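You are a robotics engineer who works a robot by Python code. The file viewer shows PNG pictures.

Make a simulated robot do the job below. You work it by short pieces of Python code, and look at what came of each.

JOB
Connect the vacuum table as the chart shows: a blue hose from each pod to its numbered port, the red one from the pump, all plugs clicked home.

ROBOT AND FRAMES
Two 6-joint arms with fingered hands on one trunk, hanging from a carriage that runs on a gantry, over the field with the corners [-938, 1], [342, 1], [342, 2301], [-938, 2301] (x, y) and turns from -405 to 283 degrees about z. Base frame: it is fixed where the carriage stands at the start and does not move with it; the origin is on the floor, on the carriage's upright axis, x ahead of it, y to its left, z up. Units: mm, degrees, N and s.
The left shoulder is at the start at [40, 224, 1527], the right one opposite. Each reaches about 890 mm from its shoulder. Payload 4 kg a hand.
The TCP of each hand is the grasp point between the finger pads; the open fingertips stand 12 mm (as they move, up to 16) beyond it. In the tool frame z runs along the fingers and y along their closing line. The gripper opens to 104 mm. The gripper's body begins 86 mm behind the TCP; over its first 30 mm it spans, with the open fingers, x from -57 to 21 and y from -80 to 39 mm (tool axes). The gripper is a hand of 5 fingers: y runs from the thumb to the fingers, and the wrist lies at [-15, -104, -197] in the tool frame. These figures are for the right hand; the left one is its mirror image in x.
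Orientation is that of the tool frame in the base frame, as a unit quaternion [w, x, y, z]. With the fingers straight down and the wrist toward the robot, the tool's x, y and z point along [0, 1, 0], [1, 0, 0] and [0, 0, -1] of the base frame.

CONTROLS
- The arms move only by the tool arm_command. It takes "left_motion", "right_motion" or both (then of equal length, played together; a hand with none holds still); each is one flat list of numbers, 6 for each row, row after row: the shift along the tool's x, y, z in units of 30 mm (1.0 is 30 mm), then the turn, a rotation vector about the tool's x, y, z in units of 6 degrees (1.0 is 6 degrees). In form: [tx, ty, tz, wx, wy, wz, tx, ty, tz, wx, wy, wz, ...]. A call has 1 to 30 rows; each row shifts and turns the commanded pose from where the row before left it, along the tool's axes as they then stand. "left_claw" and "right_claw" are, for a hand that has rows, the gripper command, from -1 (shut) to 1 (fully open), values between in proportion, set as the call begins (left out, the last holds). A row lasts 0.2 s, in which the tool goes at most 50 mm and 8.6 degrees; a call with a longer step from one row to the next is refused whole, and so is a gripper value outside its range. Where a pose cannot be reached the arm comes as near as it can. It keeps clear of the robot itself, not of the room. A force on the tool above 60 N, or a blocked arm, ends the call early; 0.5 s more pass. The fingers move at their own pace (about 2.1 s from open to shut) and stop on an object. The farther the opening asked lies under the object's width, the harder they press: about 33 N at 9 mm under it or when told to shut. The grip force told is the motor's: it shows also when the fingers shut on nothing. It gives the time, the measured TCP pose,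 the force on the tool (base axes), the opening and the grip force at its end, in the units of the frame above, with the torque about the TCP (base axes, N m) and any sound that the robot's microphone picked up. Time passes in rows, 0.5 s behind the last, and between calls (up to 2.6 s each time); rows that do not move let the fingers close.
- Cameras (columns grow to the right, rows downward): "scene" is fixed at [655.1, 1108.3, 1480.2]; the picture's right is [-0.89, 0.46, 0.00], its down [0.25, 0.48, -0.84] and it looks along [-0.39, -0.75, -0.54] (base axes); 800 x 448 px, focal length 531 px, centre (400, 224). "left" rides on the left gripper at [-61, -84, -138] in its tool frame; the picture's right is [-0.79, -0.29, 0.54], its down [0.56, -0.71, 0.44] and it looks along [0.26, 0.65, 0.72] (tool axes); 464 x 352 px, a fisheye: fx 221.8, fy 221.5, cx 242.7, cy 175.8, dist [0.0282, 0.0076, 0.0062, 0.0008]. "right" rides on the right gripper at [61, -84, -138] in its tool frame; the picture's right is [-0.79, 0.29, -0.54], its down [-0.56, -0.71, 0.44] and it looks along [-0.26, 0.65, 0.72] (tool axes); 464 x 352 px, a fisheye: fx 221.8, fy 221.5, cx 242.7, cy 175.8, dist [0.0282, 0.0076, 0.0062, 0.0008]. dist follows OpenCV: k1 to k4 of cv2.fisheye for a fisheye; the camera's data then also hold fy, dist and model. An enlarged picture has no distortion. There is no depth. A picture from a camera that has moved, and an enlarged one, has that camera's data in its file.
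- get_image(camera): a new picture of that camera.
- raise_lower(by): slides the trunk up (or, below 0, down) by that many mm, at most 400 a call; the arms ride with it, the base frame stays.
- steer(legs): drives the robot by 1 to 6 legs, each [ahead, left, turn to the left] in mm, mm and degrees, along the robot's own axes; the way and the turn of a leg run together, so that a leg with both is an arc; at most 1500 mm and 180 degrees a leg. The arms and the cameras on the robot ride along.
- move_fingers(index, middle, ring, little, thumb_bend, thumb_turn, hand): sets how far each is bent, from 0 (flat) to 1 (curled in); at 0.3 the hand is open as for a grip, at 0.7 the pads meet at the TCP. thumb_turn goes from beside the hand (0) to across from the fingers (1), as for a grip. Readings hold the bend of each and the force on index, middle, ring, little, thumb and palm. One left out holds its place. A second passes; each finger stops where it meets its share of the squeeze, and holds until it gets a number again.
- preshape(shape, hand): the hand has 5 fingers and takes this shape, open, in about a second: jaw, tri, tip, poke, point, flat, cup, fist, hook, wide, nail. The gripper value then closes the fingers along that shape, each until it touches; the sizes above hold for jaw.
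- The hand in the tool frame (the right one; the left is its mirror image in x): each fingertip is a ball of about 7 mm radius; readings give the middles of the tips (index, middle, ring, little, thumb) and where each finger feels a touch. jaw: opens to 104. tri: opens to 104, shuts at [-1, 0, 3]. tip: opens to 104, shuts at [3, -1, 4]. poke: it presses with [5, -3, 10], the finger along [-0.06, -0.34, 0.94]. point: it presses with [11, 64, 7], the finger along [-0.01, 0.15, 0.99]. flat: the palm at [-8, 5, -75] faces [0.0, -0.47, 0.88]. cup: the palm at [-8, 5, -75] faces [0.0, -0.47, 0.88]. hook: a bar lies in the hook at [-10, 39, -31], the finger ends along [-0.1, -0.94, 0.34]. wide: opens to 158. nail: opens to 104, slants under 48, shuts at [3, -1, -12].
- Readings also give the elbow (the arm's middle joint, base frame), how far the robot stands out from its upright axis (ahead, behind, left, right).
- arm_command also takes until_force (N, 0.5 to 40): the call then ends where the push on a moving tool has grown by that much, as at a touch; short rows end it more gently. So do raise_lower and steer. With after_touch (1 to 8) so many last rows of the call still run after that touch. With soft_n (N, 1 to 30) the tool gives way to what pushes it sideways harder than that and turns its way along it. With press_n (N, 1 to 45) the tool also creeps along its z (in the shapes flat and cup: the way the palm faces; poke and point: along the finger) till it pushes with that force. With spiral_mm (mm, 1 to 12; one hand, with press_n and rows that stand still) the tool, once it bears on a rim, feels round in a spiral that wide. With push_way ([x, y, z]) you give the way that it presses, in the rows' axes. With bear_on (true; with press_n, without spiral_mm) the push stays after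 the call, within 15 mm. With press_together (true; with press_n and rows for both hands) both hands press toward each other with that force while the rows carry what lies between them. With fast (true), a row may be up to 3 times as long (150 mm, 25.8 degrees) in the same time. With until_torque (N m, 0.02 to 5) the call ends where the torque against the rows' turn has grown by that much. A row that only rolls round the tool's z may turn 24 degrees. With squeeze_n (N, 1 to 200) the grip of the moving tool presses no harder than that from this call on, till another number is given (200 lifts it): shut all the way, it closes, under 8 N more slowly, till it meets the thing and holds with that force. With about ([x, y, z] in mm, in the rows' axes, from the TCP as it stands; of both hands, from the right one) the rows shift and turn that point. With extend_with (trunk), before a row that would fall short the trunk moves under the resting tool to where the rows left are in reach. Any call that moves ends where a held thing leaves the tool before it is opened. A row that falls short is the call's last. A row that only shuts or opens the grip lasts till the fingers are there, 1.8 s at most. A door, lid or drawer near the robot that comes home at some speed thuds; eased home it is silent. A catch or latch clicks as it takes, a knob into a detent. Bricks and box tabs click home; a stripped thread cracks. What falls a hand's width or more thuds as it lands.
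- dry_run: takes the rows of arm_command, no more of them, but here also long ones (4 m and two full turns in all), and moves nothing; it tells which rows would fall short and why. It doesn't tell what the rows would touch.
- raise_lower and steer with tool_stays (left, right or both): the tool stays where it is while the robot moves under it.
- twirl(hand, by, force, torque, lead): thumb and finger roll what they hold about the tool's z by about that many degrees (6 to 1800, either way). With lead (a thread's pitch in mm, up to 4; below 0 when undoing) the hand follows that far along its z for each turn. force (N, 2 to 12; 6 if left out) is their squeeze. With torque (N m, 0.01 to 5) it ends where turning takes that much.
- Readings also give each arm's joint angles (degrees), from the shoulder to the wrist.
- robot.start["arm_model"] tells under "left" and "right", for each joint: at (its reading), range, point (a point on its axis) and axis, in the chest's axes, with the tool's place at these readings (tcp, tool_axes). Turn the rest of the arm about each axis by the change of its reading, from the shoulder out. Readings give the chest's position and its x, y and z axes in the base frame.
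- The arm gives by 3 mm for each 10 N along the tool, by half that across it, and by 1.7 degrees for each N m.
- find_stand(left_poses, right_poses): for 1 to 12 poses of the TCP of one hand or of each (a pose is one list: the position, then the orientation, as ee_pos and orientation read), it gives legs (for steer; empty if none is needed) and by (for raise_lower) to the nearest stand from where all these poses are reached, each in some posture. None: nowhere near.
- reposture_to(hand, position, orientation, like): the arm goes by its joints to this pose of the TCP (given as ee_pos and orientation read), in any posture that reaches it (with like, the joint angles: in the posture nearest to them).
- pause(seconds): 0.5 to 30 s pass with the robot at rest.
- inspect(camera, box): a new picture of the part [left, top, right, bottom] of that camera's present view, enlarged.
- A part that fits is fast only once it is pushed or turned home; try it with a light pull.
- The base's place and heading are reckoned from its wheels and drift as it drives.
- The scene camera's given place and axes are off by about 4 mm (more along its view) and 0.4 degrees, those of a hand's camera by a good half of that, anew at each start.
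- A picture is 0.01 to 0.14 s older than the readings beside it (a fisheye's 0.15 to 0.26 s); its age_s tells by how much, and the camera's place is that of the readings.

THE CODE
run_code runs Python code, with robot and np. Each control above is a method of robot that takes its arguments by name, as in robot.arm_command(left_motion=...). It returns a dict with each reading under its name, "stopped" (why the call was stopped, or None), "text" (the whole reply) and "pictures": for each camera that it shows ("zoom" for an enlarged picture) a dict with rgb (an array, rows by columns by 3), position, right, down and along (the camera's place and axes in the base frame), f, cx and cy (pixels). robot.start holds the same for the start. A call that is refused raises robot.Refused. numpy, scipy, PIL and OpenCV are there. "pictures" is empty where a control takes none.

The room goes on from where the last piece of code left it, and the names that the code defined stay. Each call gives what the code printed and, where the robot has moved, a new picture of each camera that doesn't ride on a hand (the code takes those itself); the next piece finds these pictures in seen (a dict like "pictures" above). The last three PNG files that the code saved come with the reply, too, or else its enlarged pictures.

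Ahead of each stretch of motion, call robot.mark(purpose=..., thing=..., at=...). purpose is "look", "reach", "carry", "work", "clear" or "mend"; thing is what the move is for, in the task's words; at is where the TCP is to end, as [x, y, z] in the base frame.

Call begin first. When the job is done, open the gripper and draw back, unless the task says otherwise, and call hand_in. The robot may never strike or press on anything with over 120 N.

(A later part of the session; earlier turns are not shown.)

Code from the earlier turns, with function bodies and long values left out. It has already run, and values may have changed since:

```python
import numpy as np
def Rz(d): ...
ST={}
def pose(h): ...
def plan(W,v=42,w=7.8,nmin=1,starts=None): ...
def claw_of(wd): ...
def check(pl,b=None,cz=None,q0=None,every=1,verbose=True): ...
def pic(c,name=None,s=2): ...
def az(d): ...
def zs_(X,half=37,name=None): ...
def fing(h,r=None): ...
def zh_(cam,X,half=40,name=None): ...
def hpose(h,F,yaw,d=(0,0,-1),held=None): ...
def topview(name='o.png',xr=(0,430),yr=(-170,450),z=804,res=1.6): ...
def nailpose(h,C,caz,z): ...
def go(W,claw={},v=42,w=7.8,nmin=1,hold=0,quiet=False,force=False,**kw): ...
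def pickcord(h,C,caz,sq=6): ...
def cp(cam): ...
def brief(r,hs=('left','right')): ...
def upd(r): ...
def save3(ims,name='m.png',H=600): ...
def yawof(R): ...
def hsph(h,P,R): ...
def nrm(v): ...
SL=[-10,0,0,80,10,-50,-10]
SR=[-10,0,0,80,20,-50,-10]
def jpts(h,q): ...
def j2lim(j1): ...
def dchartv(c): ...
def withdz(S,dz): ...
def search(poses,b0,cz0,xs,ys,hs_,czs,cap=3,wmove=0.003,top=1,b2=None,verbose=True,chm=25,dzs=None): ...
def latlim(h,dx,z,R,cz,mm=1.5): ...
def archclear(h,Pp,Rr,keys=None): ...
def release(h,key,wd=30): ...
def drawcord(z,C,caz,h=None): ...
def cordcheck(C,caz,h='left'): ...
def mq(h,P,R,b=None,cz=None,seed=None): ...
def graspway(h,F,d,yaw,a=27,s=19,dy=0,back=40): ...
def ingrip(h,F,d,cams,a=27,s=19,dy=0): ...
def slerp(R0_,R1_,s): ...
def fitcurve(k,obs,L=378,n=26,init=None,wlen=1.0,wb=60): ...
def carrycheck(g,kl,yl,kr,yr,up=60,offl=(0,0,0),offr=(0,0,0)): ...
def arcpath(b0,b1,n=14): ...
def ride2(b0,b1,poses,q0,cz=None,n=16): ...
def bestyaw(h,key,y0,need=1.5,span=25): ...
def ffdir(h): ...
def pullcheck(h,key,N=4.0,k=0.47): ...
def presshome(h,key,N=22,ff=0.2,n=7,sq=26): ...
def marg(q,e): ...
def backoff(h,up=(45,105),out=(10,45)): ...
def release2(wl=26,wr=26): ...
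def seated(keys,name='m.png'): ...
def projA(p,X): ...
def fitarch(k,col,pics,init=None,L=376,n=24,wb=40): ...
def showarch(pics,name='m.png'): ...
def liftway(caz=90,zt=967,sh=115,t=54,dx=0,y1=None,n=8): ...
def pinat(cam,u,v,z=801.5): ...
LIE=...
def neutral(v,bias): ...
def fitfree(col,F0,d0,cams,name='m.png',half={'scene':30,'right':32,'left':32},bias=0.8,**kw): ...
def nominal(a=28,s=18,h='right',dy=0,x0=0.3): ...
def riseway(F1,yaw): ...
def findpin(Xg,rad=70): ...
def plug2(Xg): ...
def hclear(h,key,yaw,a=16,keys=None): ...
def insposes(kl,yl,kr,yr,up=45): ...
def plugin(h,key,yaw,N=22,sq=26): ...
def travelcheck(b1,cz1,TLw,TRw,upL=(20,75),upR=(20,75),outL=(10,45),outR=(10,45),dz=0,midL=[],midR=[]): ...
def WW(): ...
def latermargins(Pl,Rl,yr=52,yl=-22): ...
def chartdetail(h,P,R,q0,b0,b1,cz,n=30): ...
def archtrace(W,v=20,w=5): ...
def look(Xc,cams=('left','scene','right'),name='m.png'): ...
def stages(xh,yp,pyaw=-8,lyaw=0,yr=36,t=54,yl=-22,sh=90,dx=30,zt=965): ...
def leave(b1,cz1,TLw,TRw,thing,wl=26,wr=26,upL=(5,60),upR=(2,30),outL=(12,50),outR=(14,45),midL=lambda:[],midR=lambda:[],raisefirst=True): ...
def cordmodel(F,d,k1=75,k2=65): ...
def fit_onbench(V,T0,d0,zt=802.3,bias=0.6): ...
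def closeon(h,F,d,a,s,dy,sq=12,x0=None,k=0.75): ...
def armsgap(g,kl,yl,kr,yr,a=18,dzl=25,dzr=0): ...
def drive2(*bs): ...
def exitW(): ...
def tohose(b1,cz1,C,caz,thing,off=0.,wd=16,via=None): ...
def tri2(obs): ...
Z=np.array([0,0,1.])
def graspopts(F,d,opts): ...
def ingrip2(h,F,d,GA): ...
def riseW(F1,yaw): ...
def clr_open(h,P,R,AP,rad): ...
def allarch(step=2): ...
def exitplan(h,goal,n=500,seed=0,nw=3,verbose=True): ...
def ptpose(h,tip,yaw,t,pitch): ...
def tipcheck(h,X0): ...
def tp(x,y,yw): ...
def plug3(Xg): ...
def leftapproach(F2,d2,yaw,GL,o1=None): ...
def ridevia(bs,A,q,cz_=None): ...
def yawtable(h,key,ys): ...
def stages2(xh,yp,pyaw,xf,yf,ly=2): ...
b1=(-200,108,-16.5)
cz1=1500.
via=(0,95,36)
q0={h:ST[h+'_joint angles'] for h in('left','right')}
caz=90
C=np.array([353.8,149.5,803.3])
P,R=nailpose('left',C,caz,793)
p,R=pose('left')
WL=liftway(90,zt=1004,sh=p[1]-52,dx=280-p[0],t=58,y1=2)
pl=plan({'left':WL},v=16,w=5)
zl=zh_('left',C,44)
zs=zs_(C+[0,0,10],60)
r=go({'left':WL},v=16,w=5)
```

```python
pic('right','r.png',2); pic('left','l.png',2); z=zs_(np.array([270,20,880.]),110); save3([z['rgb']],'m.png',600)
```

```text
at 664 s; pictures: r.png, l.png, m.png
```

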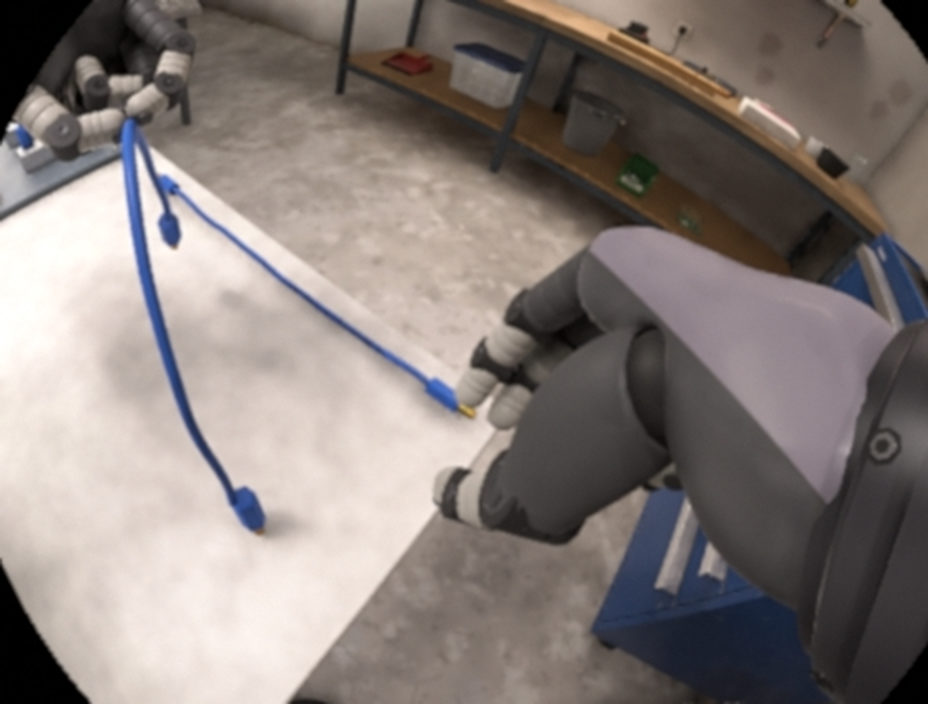

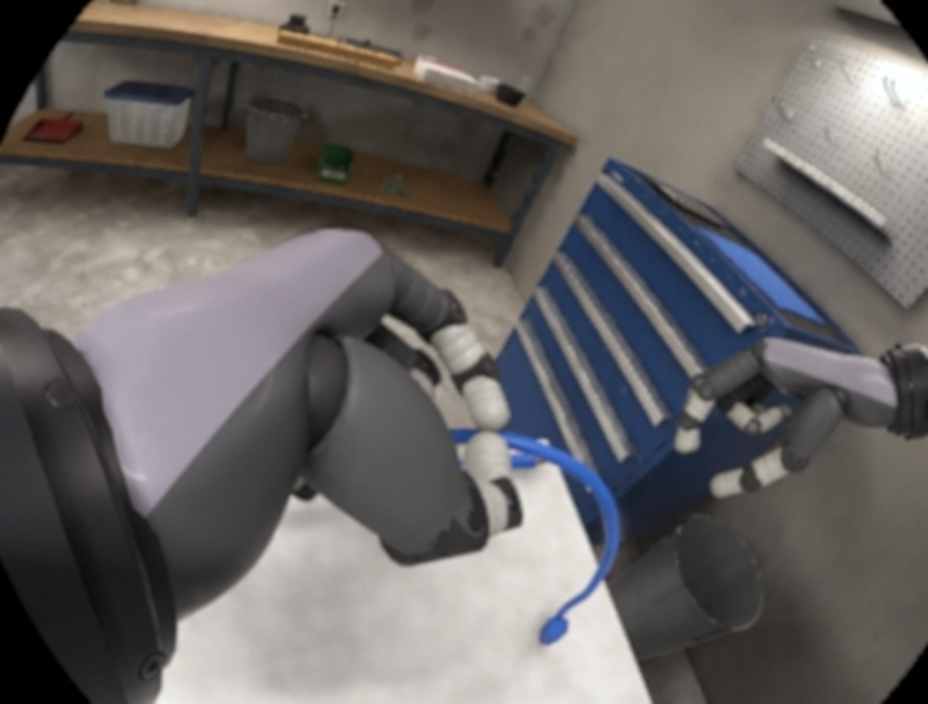

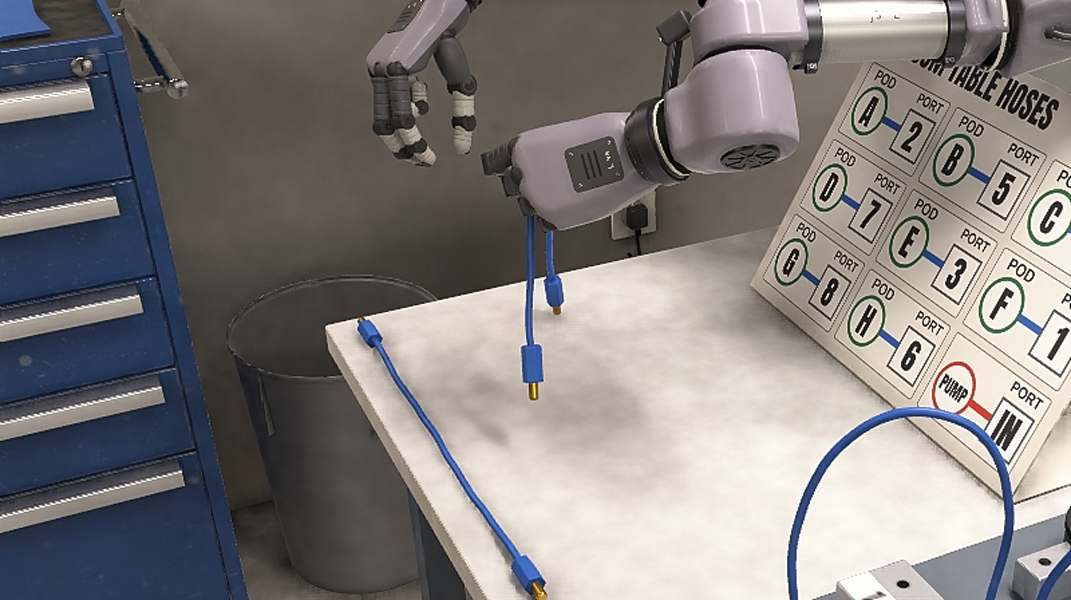

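```python
pr,pl_,ps=cp('right'),cp('left'),cp('scene')
Xf=tri2([(pr,248/2,509/2),(pl_,553/2,630/2)])
k=z['rgb'].shape[0]/600; Xn=tri2([(pr,169/2,228/2),(z,532*k,363*k)]); print(Xf,Xn)
T0=pinat('right',260,533); print(T0)
Fr,dr_,ro=fitfree('blue',T0+[3,5,14],[-0.15,-0.3,-1],('left','right'),bias=0.8,wp=3,half={'left':22,'right':26},rolls=(0,15,30,45))
```

```text
[227.5 -58.2 829.7] [317.9 138.6 878.3]
[223.1 -66.  801.5]
F [224.7 -62.6 819.1] d [-13. -24. -96.] tip [222.7 -66.2 804.5] roll 21 score 909
at 668 s; pictures: m.png
```

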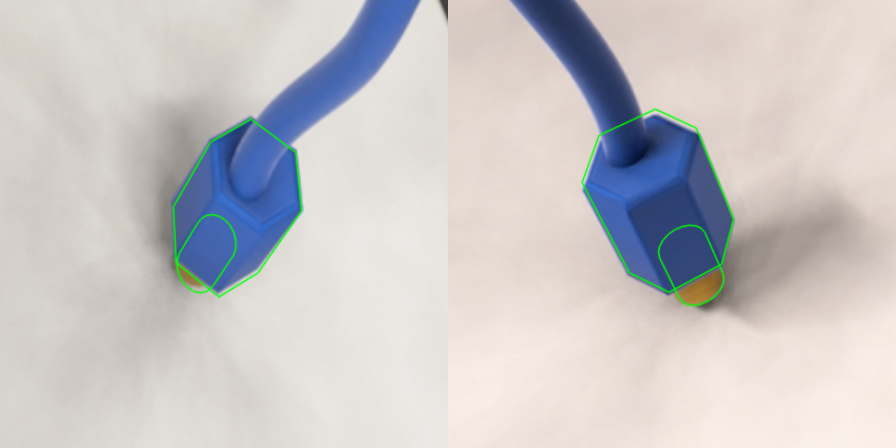

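```python
Fr=np.array([224.7,-62.3,817.]); X=cordmodel(Fr,dr_,80,70); graspopts(Fr,dr_,[(y,27,-6) for y in (28,34,40,46)]); graspopts(Fr,dr_,[(y,30,-10) for y in (28,34,40,46)])
print([(F1,mq('right',*hpose('right',F1,y,-Z,held=nominal(22,20,'right',-5)),seed=SR)) for F1,y in (([200,-88,1014],38),([205,-80,1014],42),([210,-95,1014],38))])
```

```text
28 27 -6 margins [3.0, 0.9, -1.0] cord 14
34 27 -6 margins [5.0, 2.9, 0.7] cord 14
40 27 -6 margins [2.3, 2.9, 2.8] cord 13
46 27 -6 margins [-10.0, -7.4, -1.1] cord 13
28 30 -10 margins [5.3, 3.2, 1.3] cord 13
34 30 -10 margins [5.1, 5.2, 3.1] cord 13
40 30 -10 margins [-2.0, -0.0, 3.3] cord 13
46 30 -10 margins [-16.0, -13.0, -6.5] cord 13
[([200, -88, 1014], 3.4), ([205, -80, 1014], 2.3), ([210, -95, 1014], 4.5)]
at 668 s; pictures: none, as the robot has not moved
```

```python
GA=(28,19,-8)
G_=graspway('right',Fr,dr_,36,*GA); W={'right':G_}; pl=plan(W,v=20,w=5); check(pl)
print([round(float((np.linalg.norm(hsph('right',P,R)[0][:,None]-X[None,3:],axis=2)-hsph('right',P,R)[1][:,None]).min())) for P,R in zip(*pl['right'])])
robot.mark(purpose='reach',thing='blue hose plug for port 2',at=[float(x) for x in G_[-1][0]])
r=go(W,claw={'right':claw_of(38)},v=20,w=5,hold=1)
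fits=ingrip2('right',Fr,dr_,GA)
```

```text
right ikerr 0.0 chart (98, 'wrist', 0) qend [ 24. -11.   0.  44.  29. -62. -51.] maxdq 6.0 j2min -11.0 j6 -69.0 -61.0
[118, 113, 104, 92, 79, 66, 53, 41, 31, 22, 18, 17]
12 rows, t 670.1
right pos [228.7, -60.3, 838.8] F [0.0, 0.1, 0.6] M [-0.01, -0.03, -0.01] w 37.4 g 0.0
right F [224.2 -58.9 816.9] d [ -9. -19. -98.] roll -39 err [3.8 0.8 1.6]
left F [224.6 -61.3 816.7] d [-11. -22. -97.] roll 21 err [1.9 0.6 1.2]
at 670 s; pictures: scene, m.png
```

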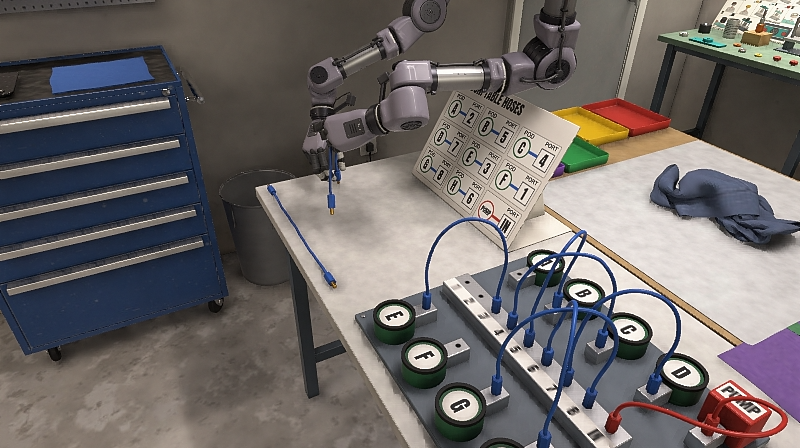

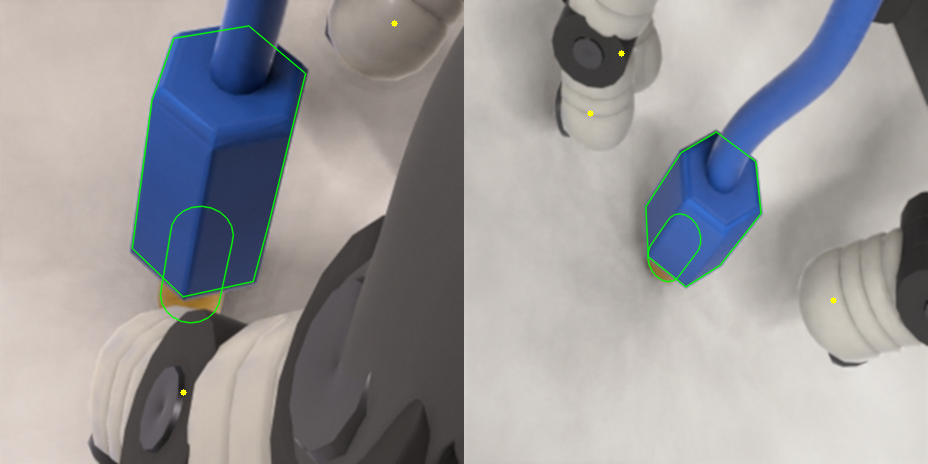

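```python
Fr=(fits[0][0]+fits[1][0])/2; dr_=nrm(fits[0][1]+fits[1][1])
r=closeon('right',Fr,dr_,*GA,x0=0.8,k=0.8)
look(pose('right')[0]-[0,0,5],cams=('left','right'))
pL,RL=pose('left'); W=riseW([203,-86,1014],39); W['left']=[(pL+[-12,-6,-14],RL),(pL+[-15,-8,-41],RL)]
pl=plan(W,v=20,w=5); check(pl); print({h:min(mq(h,P,R_) for P,R_ in zip(*pl[h])) for h in pl})
```

```text
shift [1.9 0.6 1.1]
right pos [228.3, -58.1, 838.0] F [0.6, -0.3, 0.3] M [0.0, 0.02, 0.02] w 8.0 g 8.2
right bend [0.67, 0.67, 0.98, 0.99, 0.66, 1.0] ff [3.2, 5.3, 0.0, 0.0, 7.9, 0.0] tips [6.6, 10.8, 4.2] [0.3, -12.5, 3.1] touch [[4.4, 6.8, 1.6], [-7.9, 4.4, 4.6], None, None, [-1.9, -8.5, 3.5]]
right ikerr 0.0 chart (70, 'wrist', 13) qend [ 10.  -8.   0. 100.  38. -97. -38.] maxdq 6.0 j2min -11.0 j6 -97.0 -62.0
left ikerr 0.0 chart (37, 'elbow', 11) qend [-10.  -9.   0.  95.  44. -36.   8.] maxdq 1.0 j2min -10.0 j6 -42.0 -36.0
arms (86, 'thumb', 'index', 6)
{'right': 1.1, 'left': 0.6}
at 672 s; pictures: scene, m.png
```

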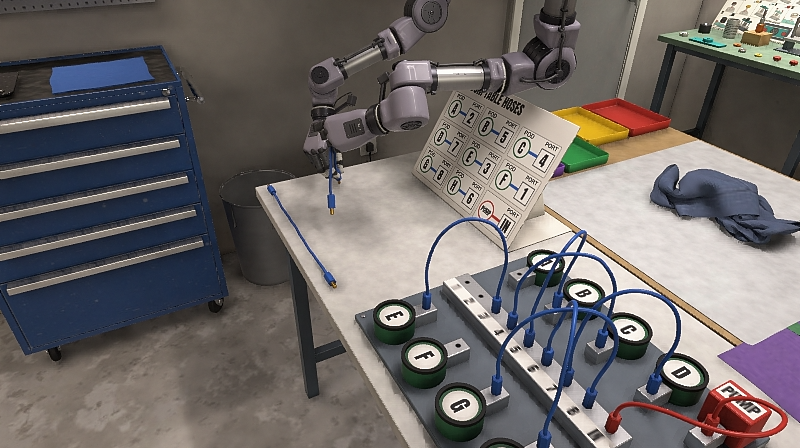

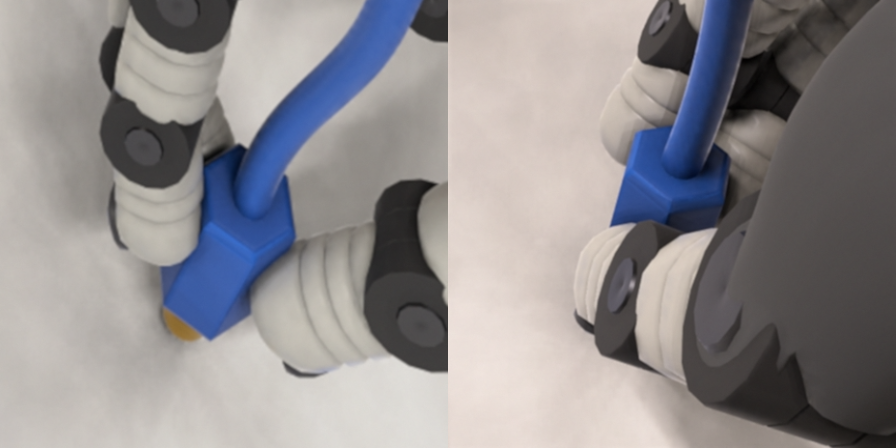

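```python
def riseW(F1,yaw,a=28,lean=0.1):
    p,R=pose('right'); Ph,Rh=hpose('right',F1,yaw,-az(68)*lean-Z,held=nominal(a,20,'right',-6))
    return {'right':[(p+[5,-10,45],slerp(R,Rh,0.1)),(p*0.4+Ph*0.6+[2,-13,0],slerp(R,Rh,0.65)),(Ph,Rh)]}
W=riseW([203,-88,1014],38); W['left']=[(pL+[-10,-3,-14],RL),(pL+[-13,-5,-41],RL)]
pl=plan(W,v=20,w=5); check(pl); print({h:min(mq(h,P,R_) for P,R_ in zip(*pl[h])) for h in pl})
robot.mark(purpose='carry',thing='blue hose plug for port 2',at=[float(x) for x in W['right'][-1][0]])
r=go(W,v=20,w=5); fing('right',r)
z=zs_(np.array([270,50,900.]),110); save3([z['rgb']],'m.png',600); pic('left','l.png',2); pic('right','r.png',2)
```

```text
right ikerr 0.0 chart (66, 'wrist', 13) qend [ 12.  -8.   0.  97.  36. -99. -35.] maxdq 6.0 j2min -11.0 j6 -99.0 -62.0
left ikerr 0.0 chart (38, 'elbow', 9) qend [ -9.  -9.   0.  95.  44. -36.   8.] maxdq 1.0 j2min -10.0 j6 -42.0 -36.0
arms (88, 'thumb', 'index', 6)
{'right': 1.1, 'left': 1.2}
13 rows, t 675.3
right pos [205.4, -87.7, 1039.5] F [-0.3, 0.6, -0.9] M [-0.03, -0.01, -0.03] w 8.1 g 8.2
left pos [268.1, 47.3, 963.1] F [0.3, -0.6, -0.3] M [0.0, 0.01, -0.02] w 0.0 g 6.2
right bend [0.68, 0.68, 1.0, 1.0, 0.66, 1.0] ff [3.8, 5.9, 0.1, 0.0, 8.2, 0.1] tips [5.9, 10.7, 3.5] [0.3, -12.5, 3.1] touch [[3.1, 6.9, 2.1], [-8.2, 4.5, 3.6], None, None, [-1.4, -8.2, 3.7]]
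at 675 s; pictures: scene, m.png, l.png, r.png
```

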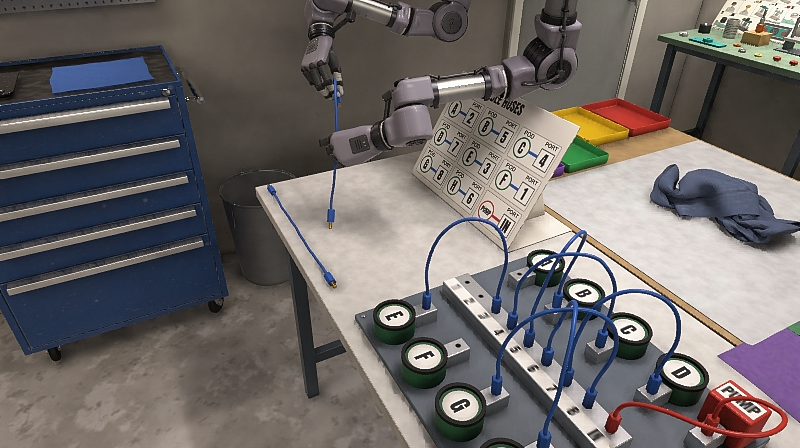

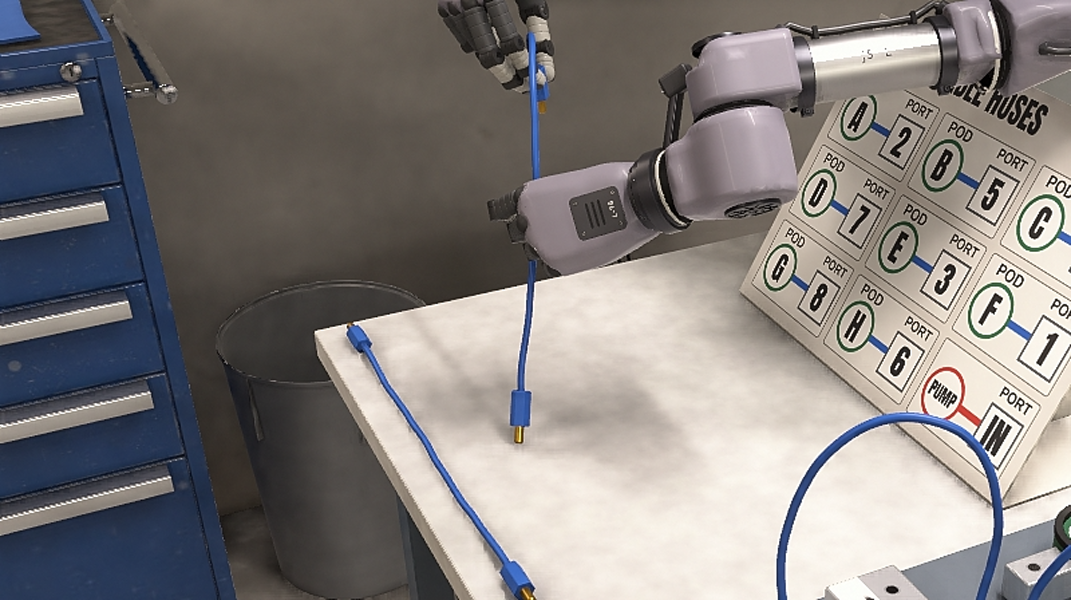

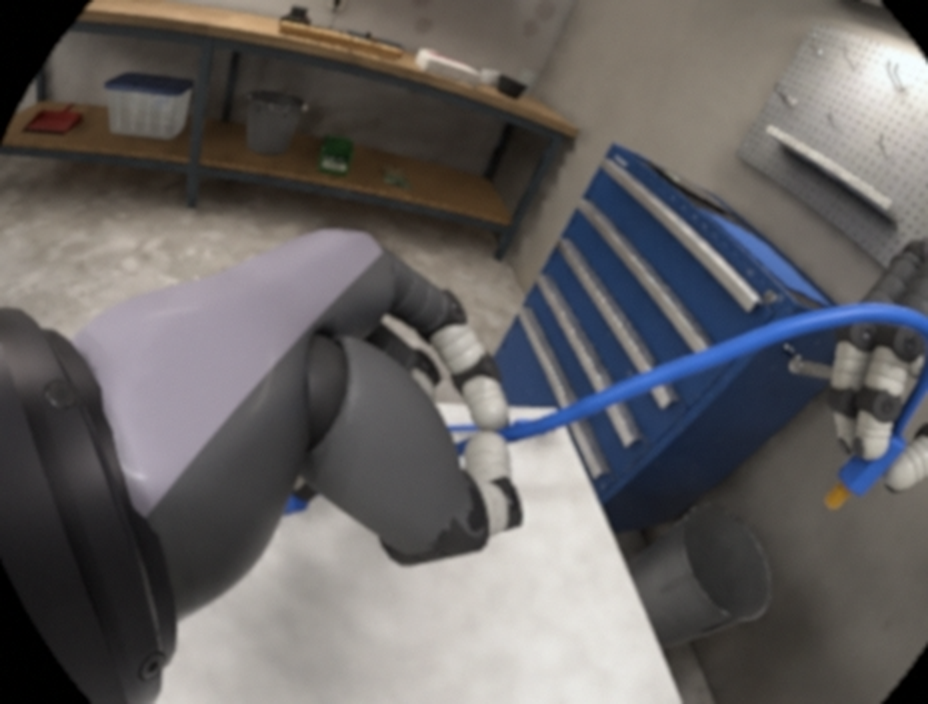

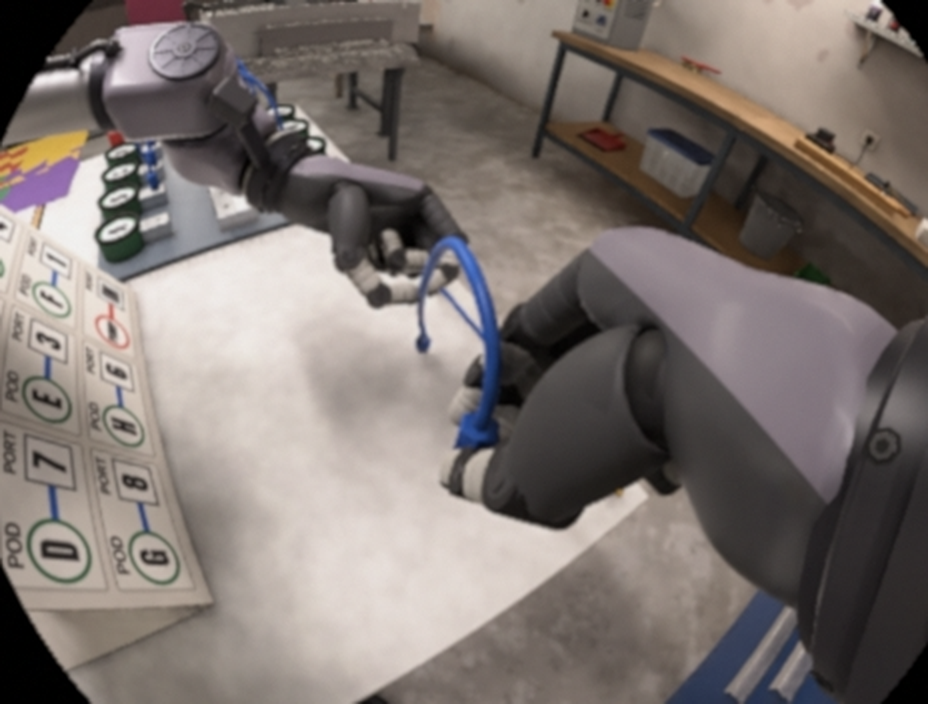

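```python
c=findpin(np.array([315,130.])); print([(a,X_.round(),n) for a,X_,n in c])
pr=cp('right'); k=z['rgb'].shape[0]/600; print(tri2([(pr,423/2,343/2),(z,520*k,409*k)]))
F2,d2,ro=fitfree('blue',c[0][1]+[0,0,12],[0.1,0.2,-1],('scene','right'),bias=0.8,wp=3,half={'right':24,'scene':24})
```

```text
[(8, array([321., 125., 806.]), np.int32(1152))]
[314.3 118.5 826.6]
F [320.  126.1 815.8] d [ 28.  41. -87.] tip [324.3 132.4 802.7] roll 29 score 873
at 675 s; pictures: m.png
```

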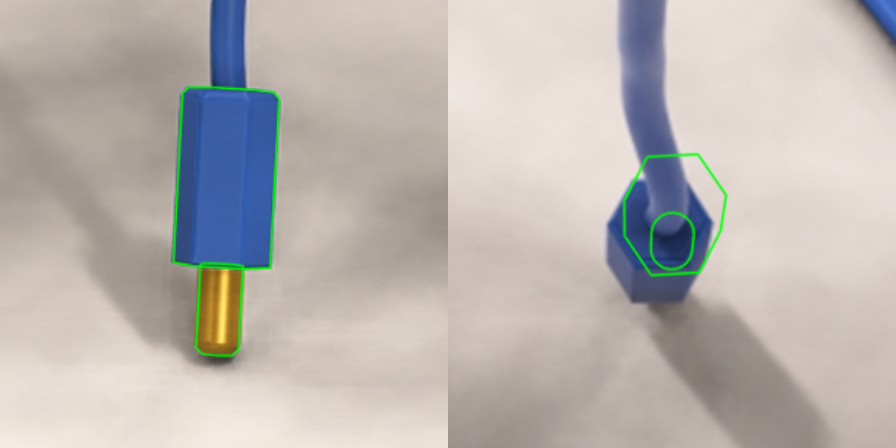

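```python
print([(yaw,[mq('left',*g,seed=SL) for g in graspway('left',F2,d2,yaw,27,20,-4,back=45)]) for yaw in (-38,-32,-26)])
robot.mark(purpose='reach',thing='blue hose plug for pod A',at=[312.,115.,838.])
r=upd(robot.preshape(shape='tri',hand='left')); brief(r); fing('right',r)
f2=plug3([320,125]); F2,d2=f2[0]
print([(yaw,[mq('left',*g,seed=SL) for g in graspway('left',F2,d2,yaw,27,20,-4,back=45)]) for yaw in (-38,-32,-26)])
pic('left','l.png',2); pic('right','r.png',2)
```

```text
[(-38, [6.3, 3.7, 1.5]), (-32, [5.6, 3.0, 0.8]), (-26, [4.8, 2.2, -0.0])]
left pos [268.2, 47.3, 963.2] F [-0.6, -0.7, -0.7] M [0.04, -0.01, -0.01] w 92.5 g 0.0
right pos [205.6, -87.7, 1039.5] F [0.6, -1.0, -0.2] M [-0.03, 0.03, 0.03] w 8.1 g 8.1
right bend [0.68, 0.68, 1.0, 1.0, 0.66, 1.0] ff [3.8, 5.8, 0.0, 0.1, 8.2, 0.0] tips [6.1, 11.8, 4.3] [0.3, -12.5, 3.1] touch [[4.2, 7.2, 2.1], [-7.6, 4.8, 3.4], None, None, [-1.8, -8.2, 3.3]]
[(140, array([409.,  16., 806.]), np.int32(855))]
scene [373.2 -10.6 806.9] [-33. -88. -35.]
right [344.  -27.2 801.5] [ 37. -93.   0.]
[(-38, [-166.3, -167.6, -163.9]), (-32, [-159.5, -162.0, -159.4]), (-26, [-151.8, -156.2, -155.0])]
at 677 s; pictures: scene, m.png, l.png, r.png
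```

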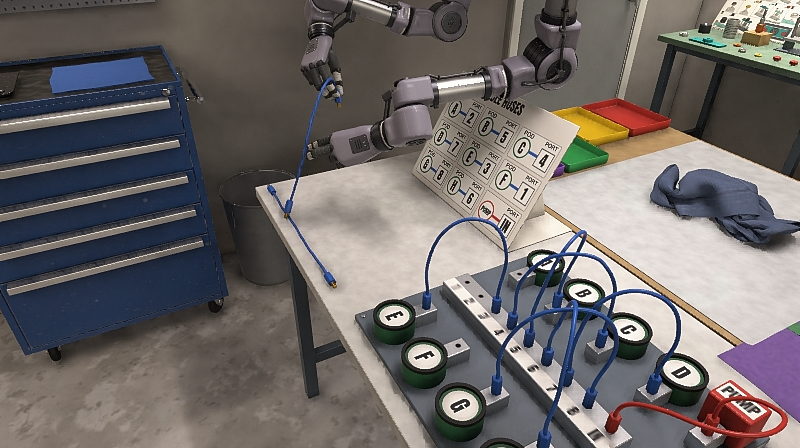

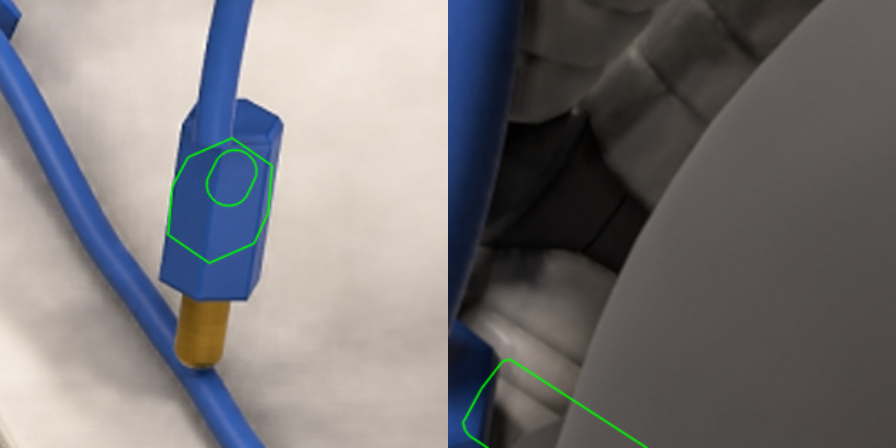

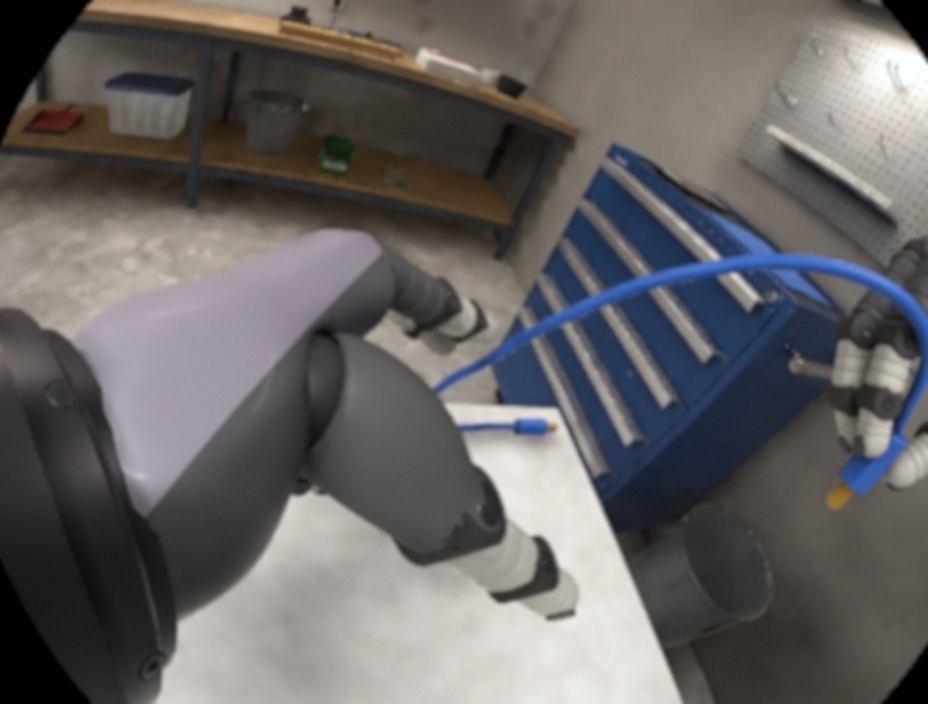

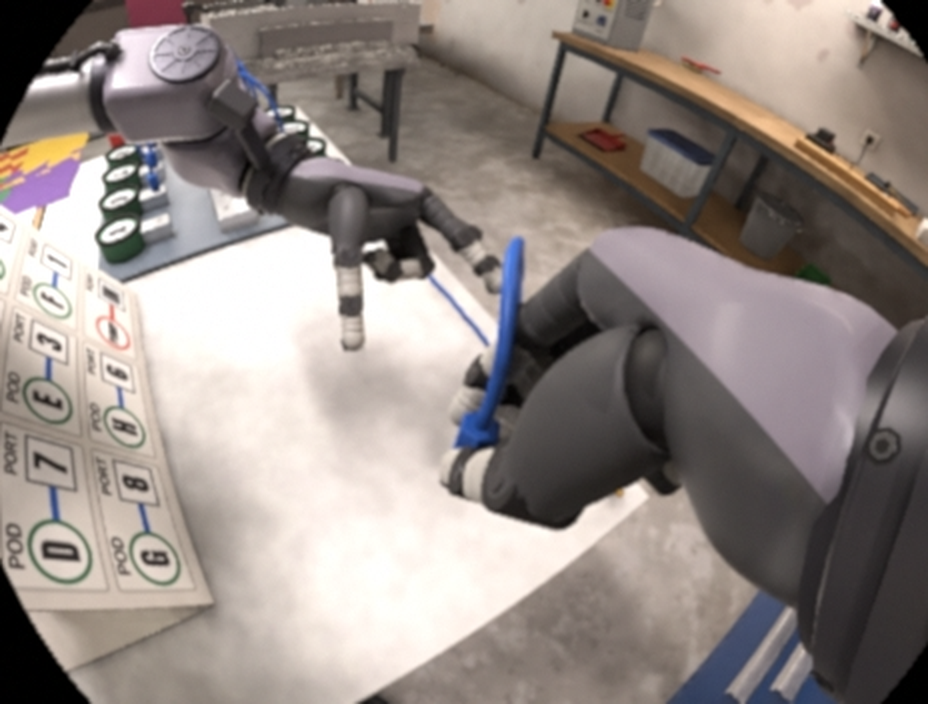

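```python
z=zs_(np.array([370,30,850.]),75); save3([z['rgb']],'m.png',600); hs=topview('o.png',xr=(200,440),yr=(-170,360),res=1.7); pic('left','l.png',2)
c=findpin(np.array([400,20.])); print([(a,X_.round(),n) for a,X_,n in c])
```

```text
[(17, array([400.,  37., 806.]), np.int32(940)), (150, array([ 396., -130.,  806.]), np.int32(173))]
at 677 s; pictures: m.png, o.png, l.png
```

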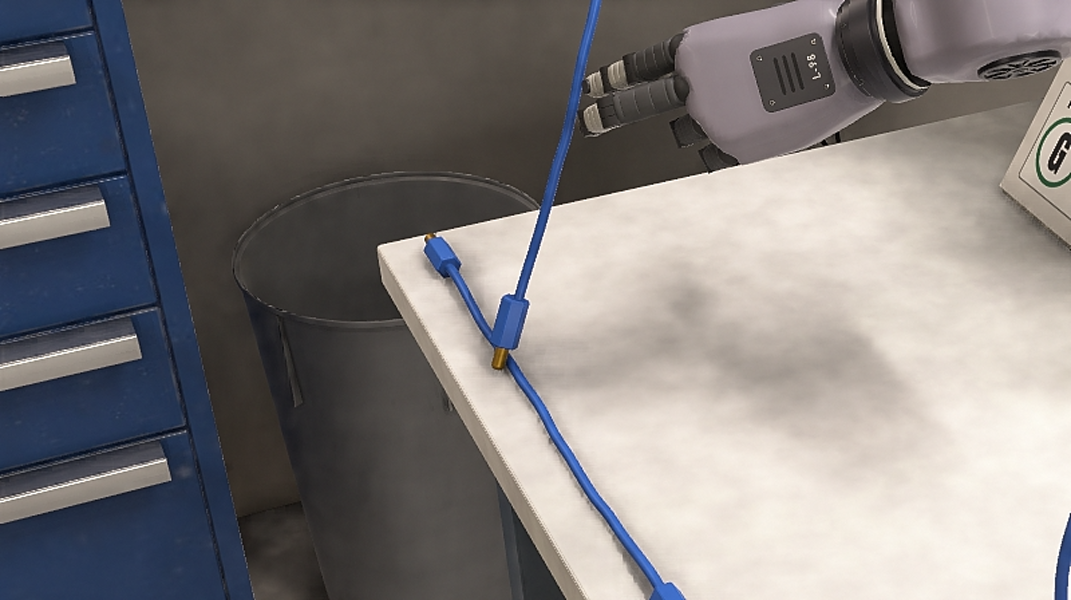

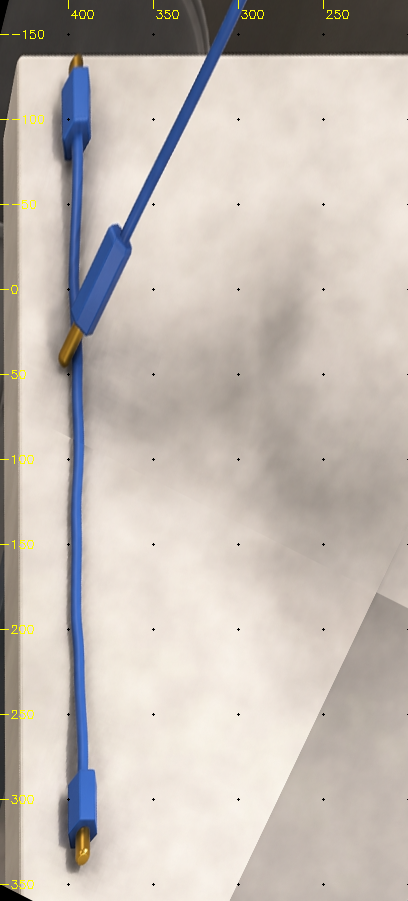

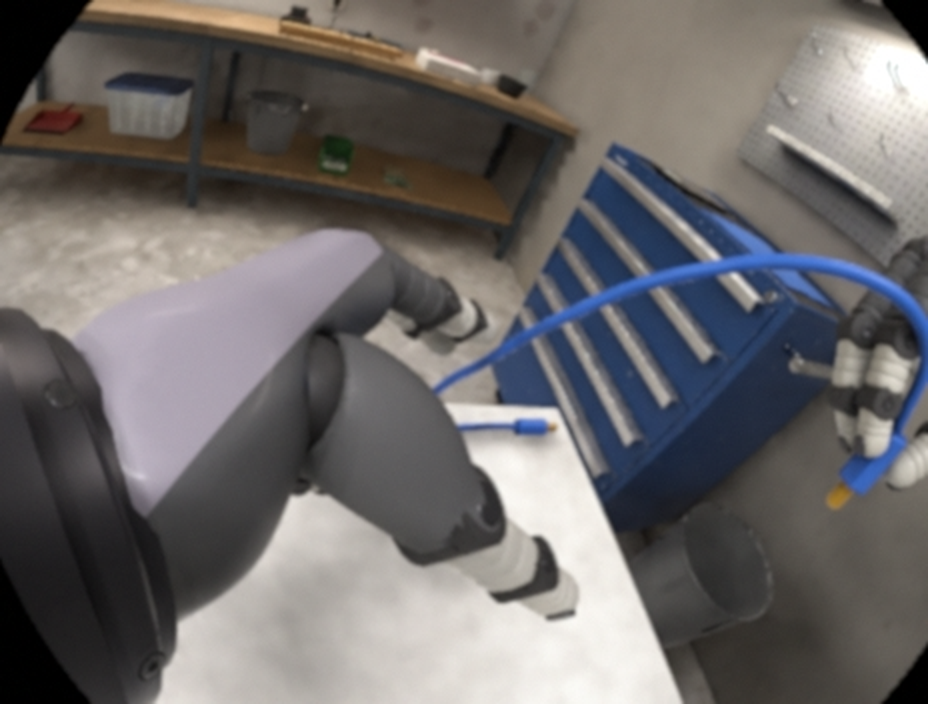

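```python
p,R=pose('right'); F1=np.array([205.,-88,1014]); print(yawof(R))
for dyaw in (10,15,20,25):
    for sh in ((-20,0),(-35,5),(-50,0),(-45,15),(-30,20)):
        Rn=Rz(dyaw)@R; Pn=p+[*sh,0]; N=np.r_[F1[:2]+sh,815]+az(33+dyaw)*228
        ms=[mq('right',Pn+[0,0,dz],Rn) for dz in (0,28)]
        ml=[min(mq('left',*g,seed=SL) for g in graspway('left',N,az(33+dyaw)*0.3-Z,y,26,20,-4,back=45)) for y in (-40,-30,-20)]
        print(dyaw,sh,N[:2].round(),ms,ml)
```

```text
38.24233830359554
10 (-20, 0) [352.  67.] [1.6, 0.5] [5.3, 3.0, 0.5]
10 (-35, 5) [337.  72.] [1.3, 0.2] [4.5, 2.3, 0.2]
10 (-50, 0) [322.  67.] [1.1, -0.0] [2.9, 1.0, -1.1]
10 (-45, 15) [327.  82.] [0.6, -0.1] [4.6, 2.8, 0.7]
10 (-30, 20) [342.  87.] [-0.5, -1.2] [6.2, 4.0, 1.9]
15 (-20, 0) [338.  81.] [0.8, -0.3] [5.0, 2.8, 0.7]
15 (-35, 5) [323.  86.] [0.5, -0.7] [4.3, 2.5, 0.4]
15 (-50, 0) [308.  81.] [0.3, -0.9] [3.0, 1.3, -0.9]
15 (-45, 15) [313.  96.] [0.3, -0.9] [4.8, 3.1, 0.9]
15 (-30, 20) [328. 101.] [-0.4, -1.0] [6.1, 4.3, 2.2]
20 (-20, 0) [322.  94.] [0.0, -3.8] [4.7, 2.9, 0.8]
20 (-35, 5) [307.  99.] [-0.3, -9.1] [4.5, 2.7, 0.5]
20 (-50, 0) [292.  94.] [-0.6, -13.2] [3.2, 1.4, -0.8]
20 (-45, 15) [297. 109.] [-0.5, -12.7] [5.1, 3.3, 1.1]
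20 (-30, 20) [312. 114.] [-0.4, -7.6] [6.3, 4.6, 2.4]
25 (-20, 0) [306. 105.] [-0.7, -16.1] [4.8, 3.0, 0.8]
25 (-35, 5) [291. 110.] [-3.1, -21.8] [4.6, 2.8, 0.5]
25 (-50, 0) [276. 105.] [-8.3, -26.5] [3.3, 1.4, -0.8]
25 (-45, 15) [281. 120.] [-6.5, -25.4] [5.3, 3.4, 1.1]
25 (-30, 20) [296. 125.] [-0.9, -19.7] [6.5, 4.7, 2.4]
at 677 s; pictures: none, as the robot has not moved
```

```python
p,R=pose('right'); pL,RL=pose('left'); Rn=Rz(12)@R
N=np.array([328,82,815.]); G_=graspway('left',N,az(45)*0.3-Z,-35,26,20,-4,back=45)
WLw=[(pL+[8,48,-20],slerp(RL,G_[0][1],0.3)),(G_[0][0]+[-12,22,42],slerp(RL,G_[0][1],0.9))]
W={'right':[(p+[-1,0,20],R),(p+[-16,3,25],slerp(R,Rn,0.45)),(p+[-38,8,22],Rn)],'left':WLw}
pl=plan(W,v=11,w=3.5); check(pl); print({h:min(mq(h,P,R_) for P,R_ in zip(*pl[h])) for h in pl})
robot.mark(purpose='mend',thing='blue hose plug for pod A, swung out of reach',at=[float(x) for x in W['right'][-1][0]-[0,0,26]])
r=go(W,claw={'left':claw_of(38)},v=11,w=3.5); fing('right',r)
```

```text
right ikerr 0.0 chart (52, 'wrist', 17) qend [  12.  -10.    0.  103.   38. -112.  -40.] maxdq 1.0 j2min -10.0 j6 -112.0 -100.0
left ikerr 0.0 chart (38, 'elbow', 0) qend [  7.   0.   0.  78.  33. -48. -28.] maxdq 3.0 j2min -9.0 j6 -48.0 -36.0
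arms (132, 'thumb', 'index', 0)
{'right': 0.0, 'left': 2.2}
18 rows, t 681.4
right pos [165.7, -79.2, 1060.0] F [-0.6, 0.2, -1.6] M [-0.05, 0.01, -0.02] w 8.1 g 8.3
left pos [339.0, 136.4, 894.3] F [0.0, 0.9, -0.4] M [0.02, 0.02, -0.03] w 38.7 g 0.0
right bend [0.68, 0.68, 1.0, 1.0, 0.66, 1.0] ff [3.4, 5.7, 0.0, 0.0, 8.3, 0.0] tips [6.1, 11.8, 4.3] [0.3, -12.5, 3.1] touch [[3.8, 7.5, 2.1], [-8.5, 5.1, 4.0], None, None, [-2.5, -7.7, 3.0]]
at 681 s; pictures: scene
```

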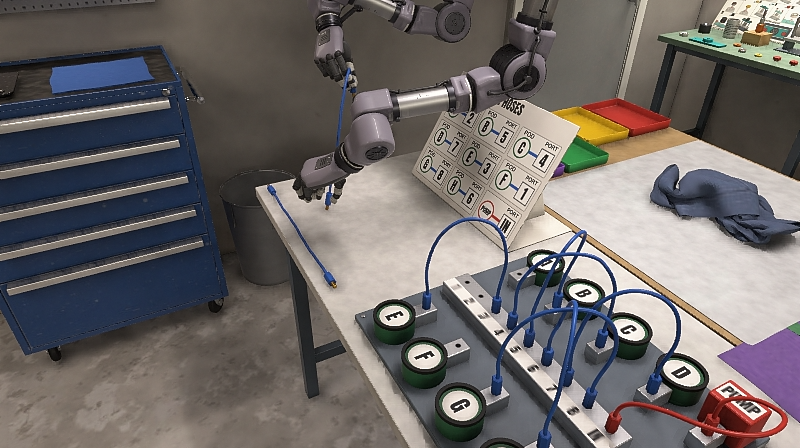

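```python
z=zs_(np.array([330,70,850.]),75); save3([z['rgb']],'m.png',600); pic('left','l.png',2); pic('right','r.png',2)
```

```text
at 681 s; pictures: m.png, l.png, r.png
```

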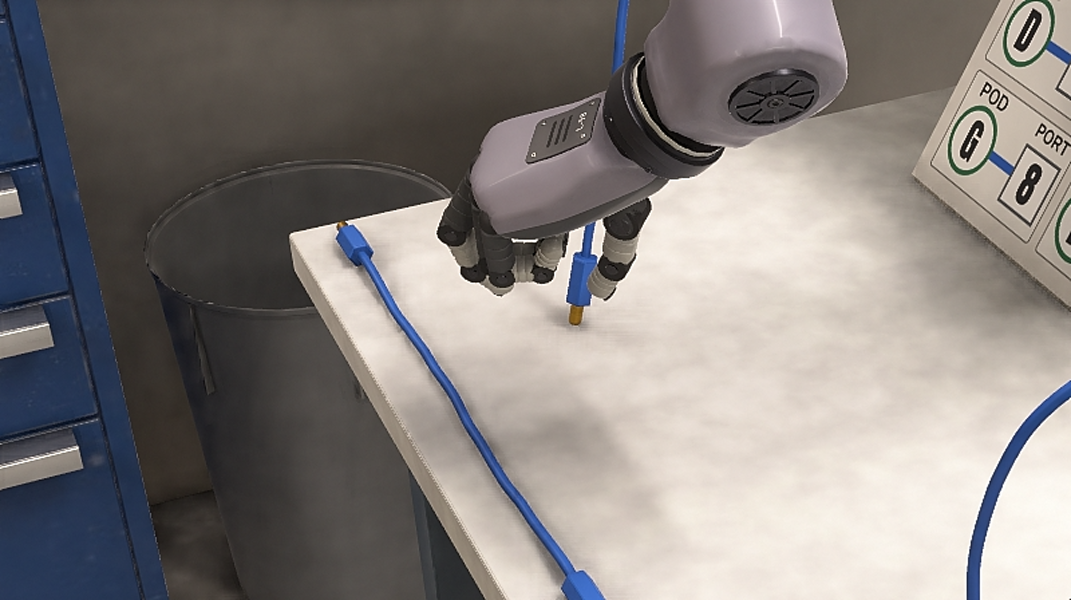

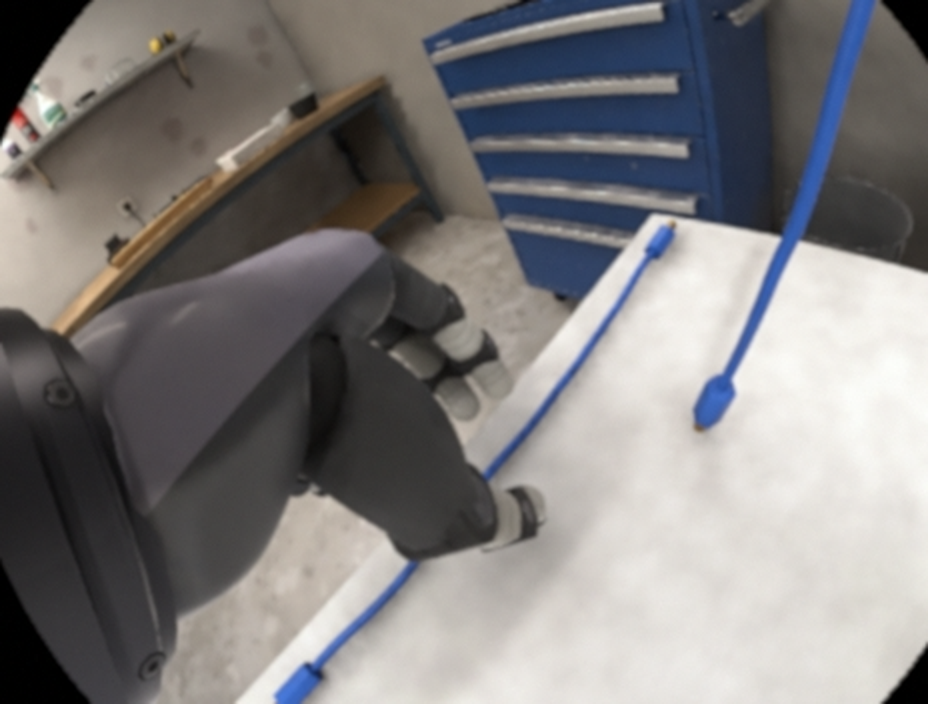

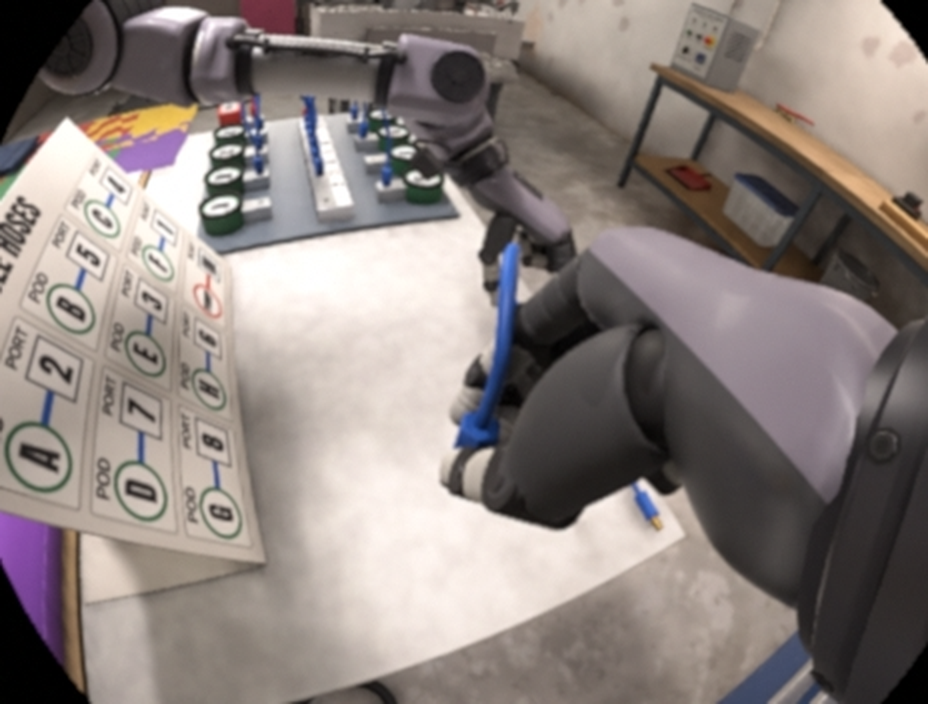

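```python
T0=pinat('left',699,428); print(T0)
F2,d2,ro=fitfree('blue',T0+[-2,-2,14],[0.15,0.1,-1],('scene','left'),bias=0.8,wp=3,half={'left':26,'scene':24},rolls=(0,15,30,45))
for a in (25,28): print([(yaw,[mq('left',*g,seed=SL) for g in graspway('left',F2,d2,yaw,a,20,-4,back=40)]) for yaw in (-44,-38,-32)])
hs=topview('o.png',xr=(200,440),yr=(-170,360),res=1.7)
```

```text
[300.4  48.  801.5]
F [297.2  46.5 815. ] d [ 25.   6. -97.] tip [301.   47.4 800.4] roll 56 score 1115
[(-44, [7.2, 5.3, 3.5]), (-38, [6.5, 4.5, 2.7]), (-32, [5.6, 3.6, 1.7])]
[(-44, [8.7, 6.7, 4.8]), (-38, [7.9, 5.9, 4.1]), (-32, [7.1, 5.0, 3.1])]
at 681 s; pictures: m.png, o.png
```

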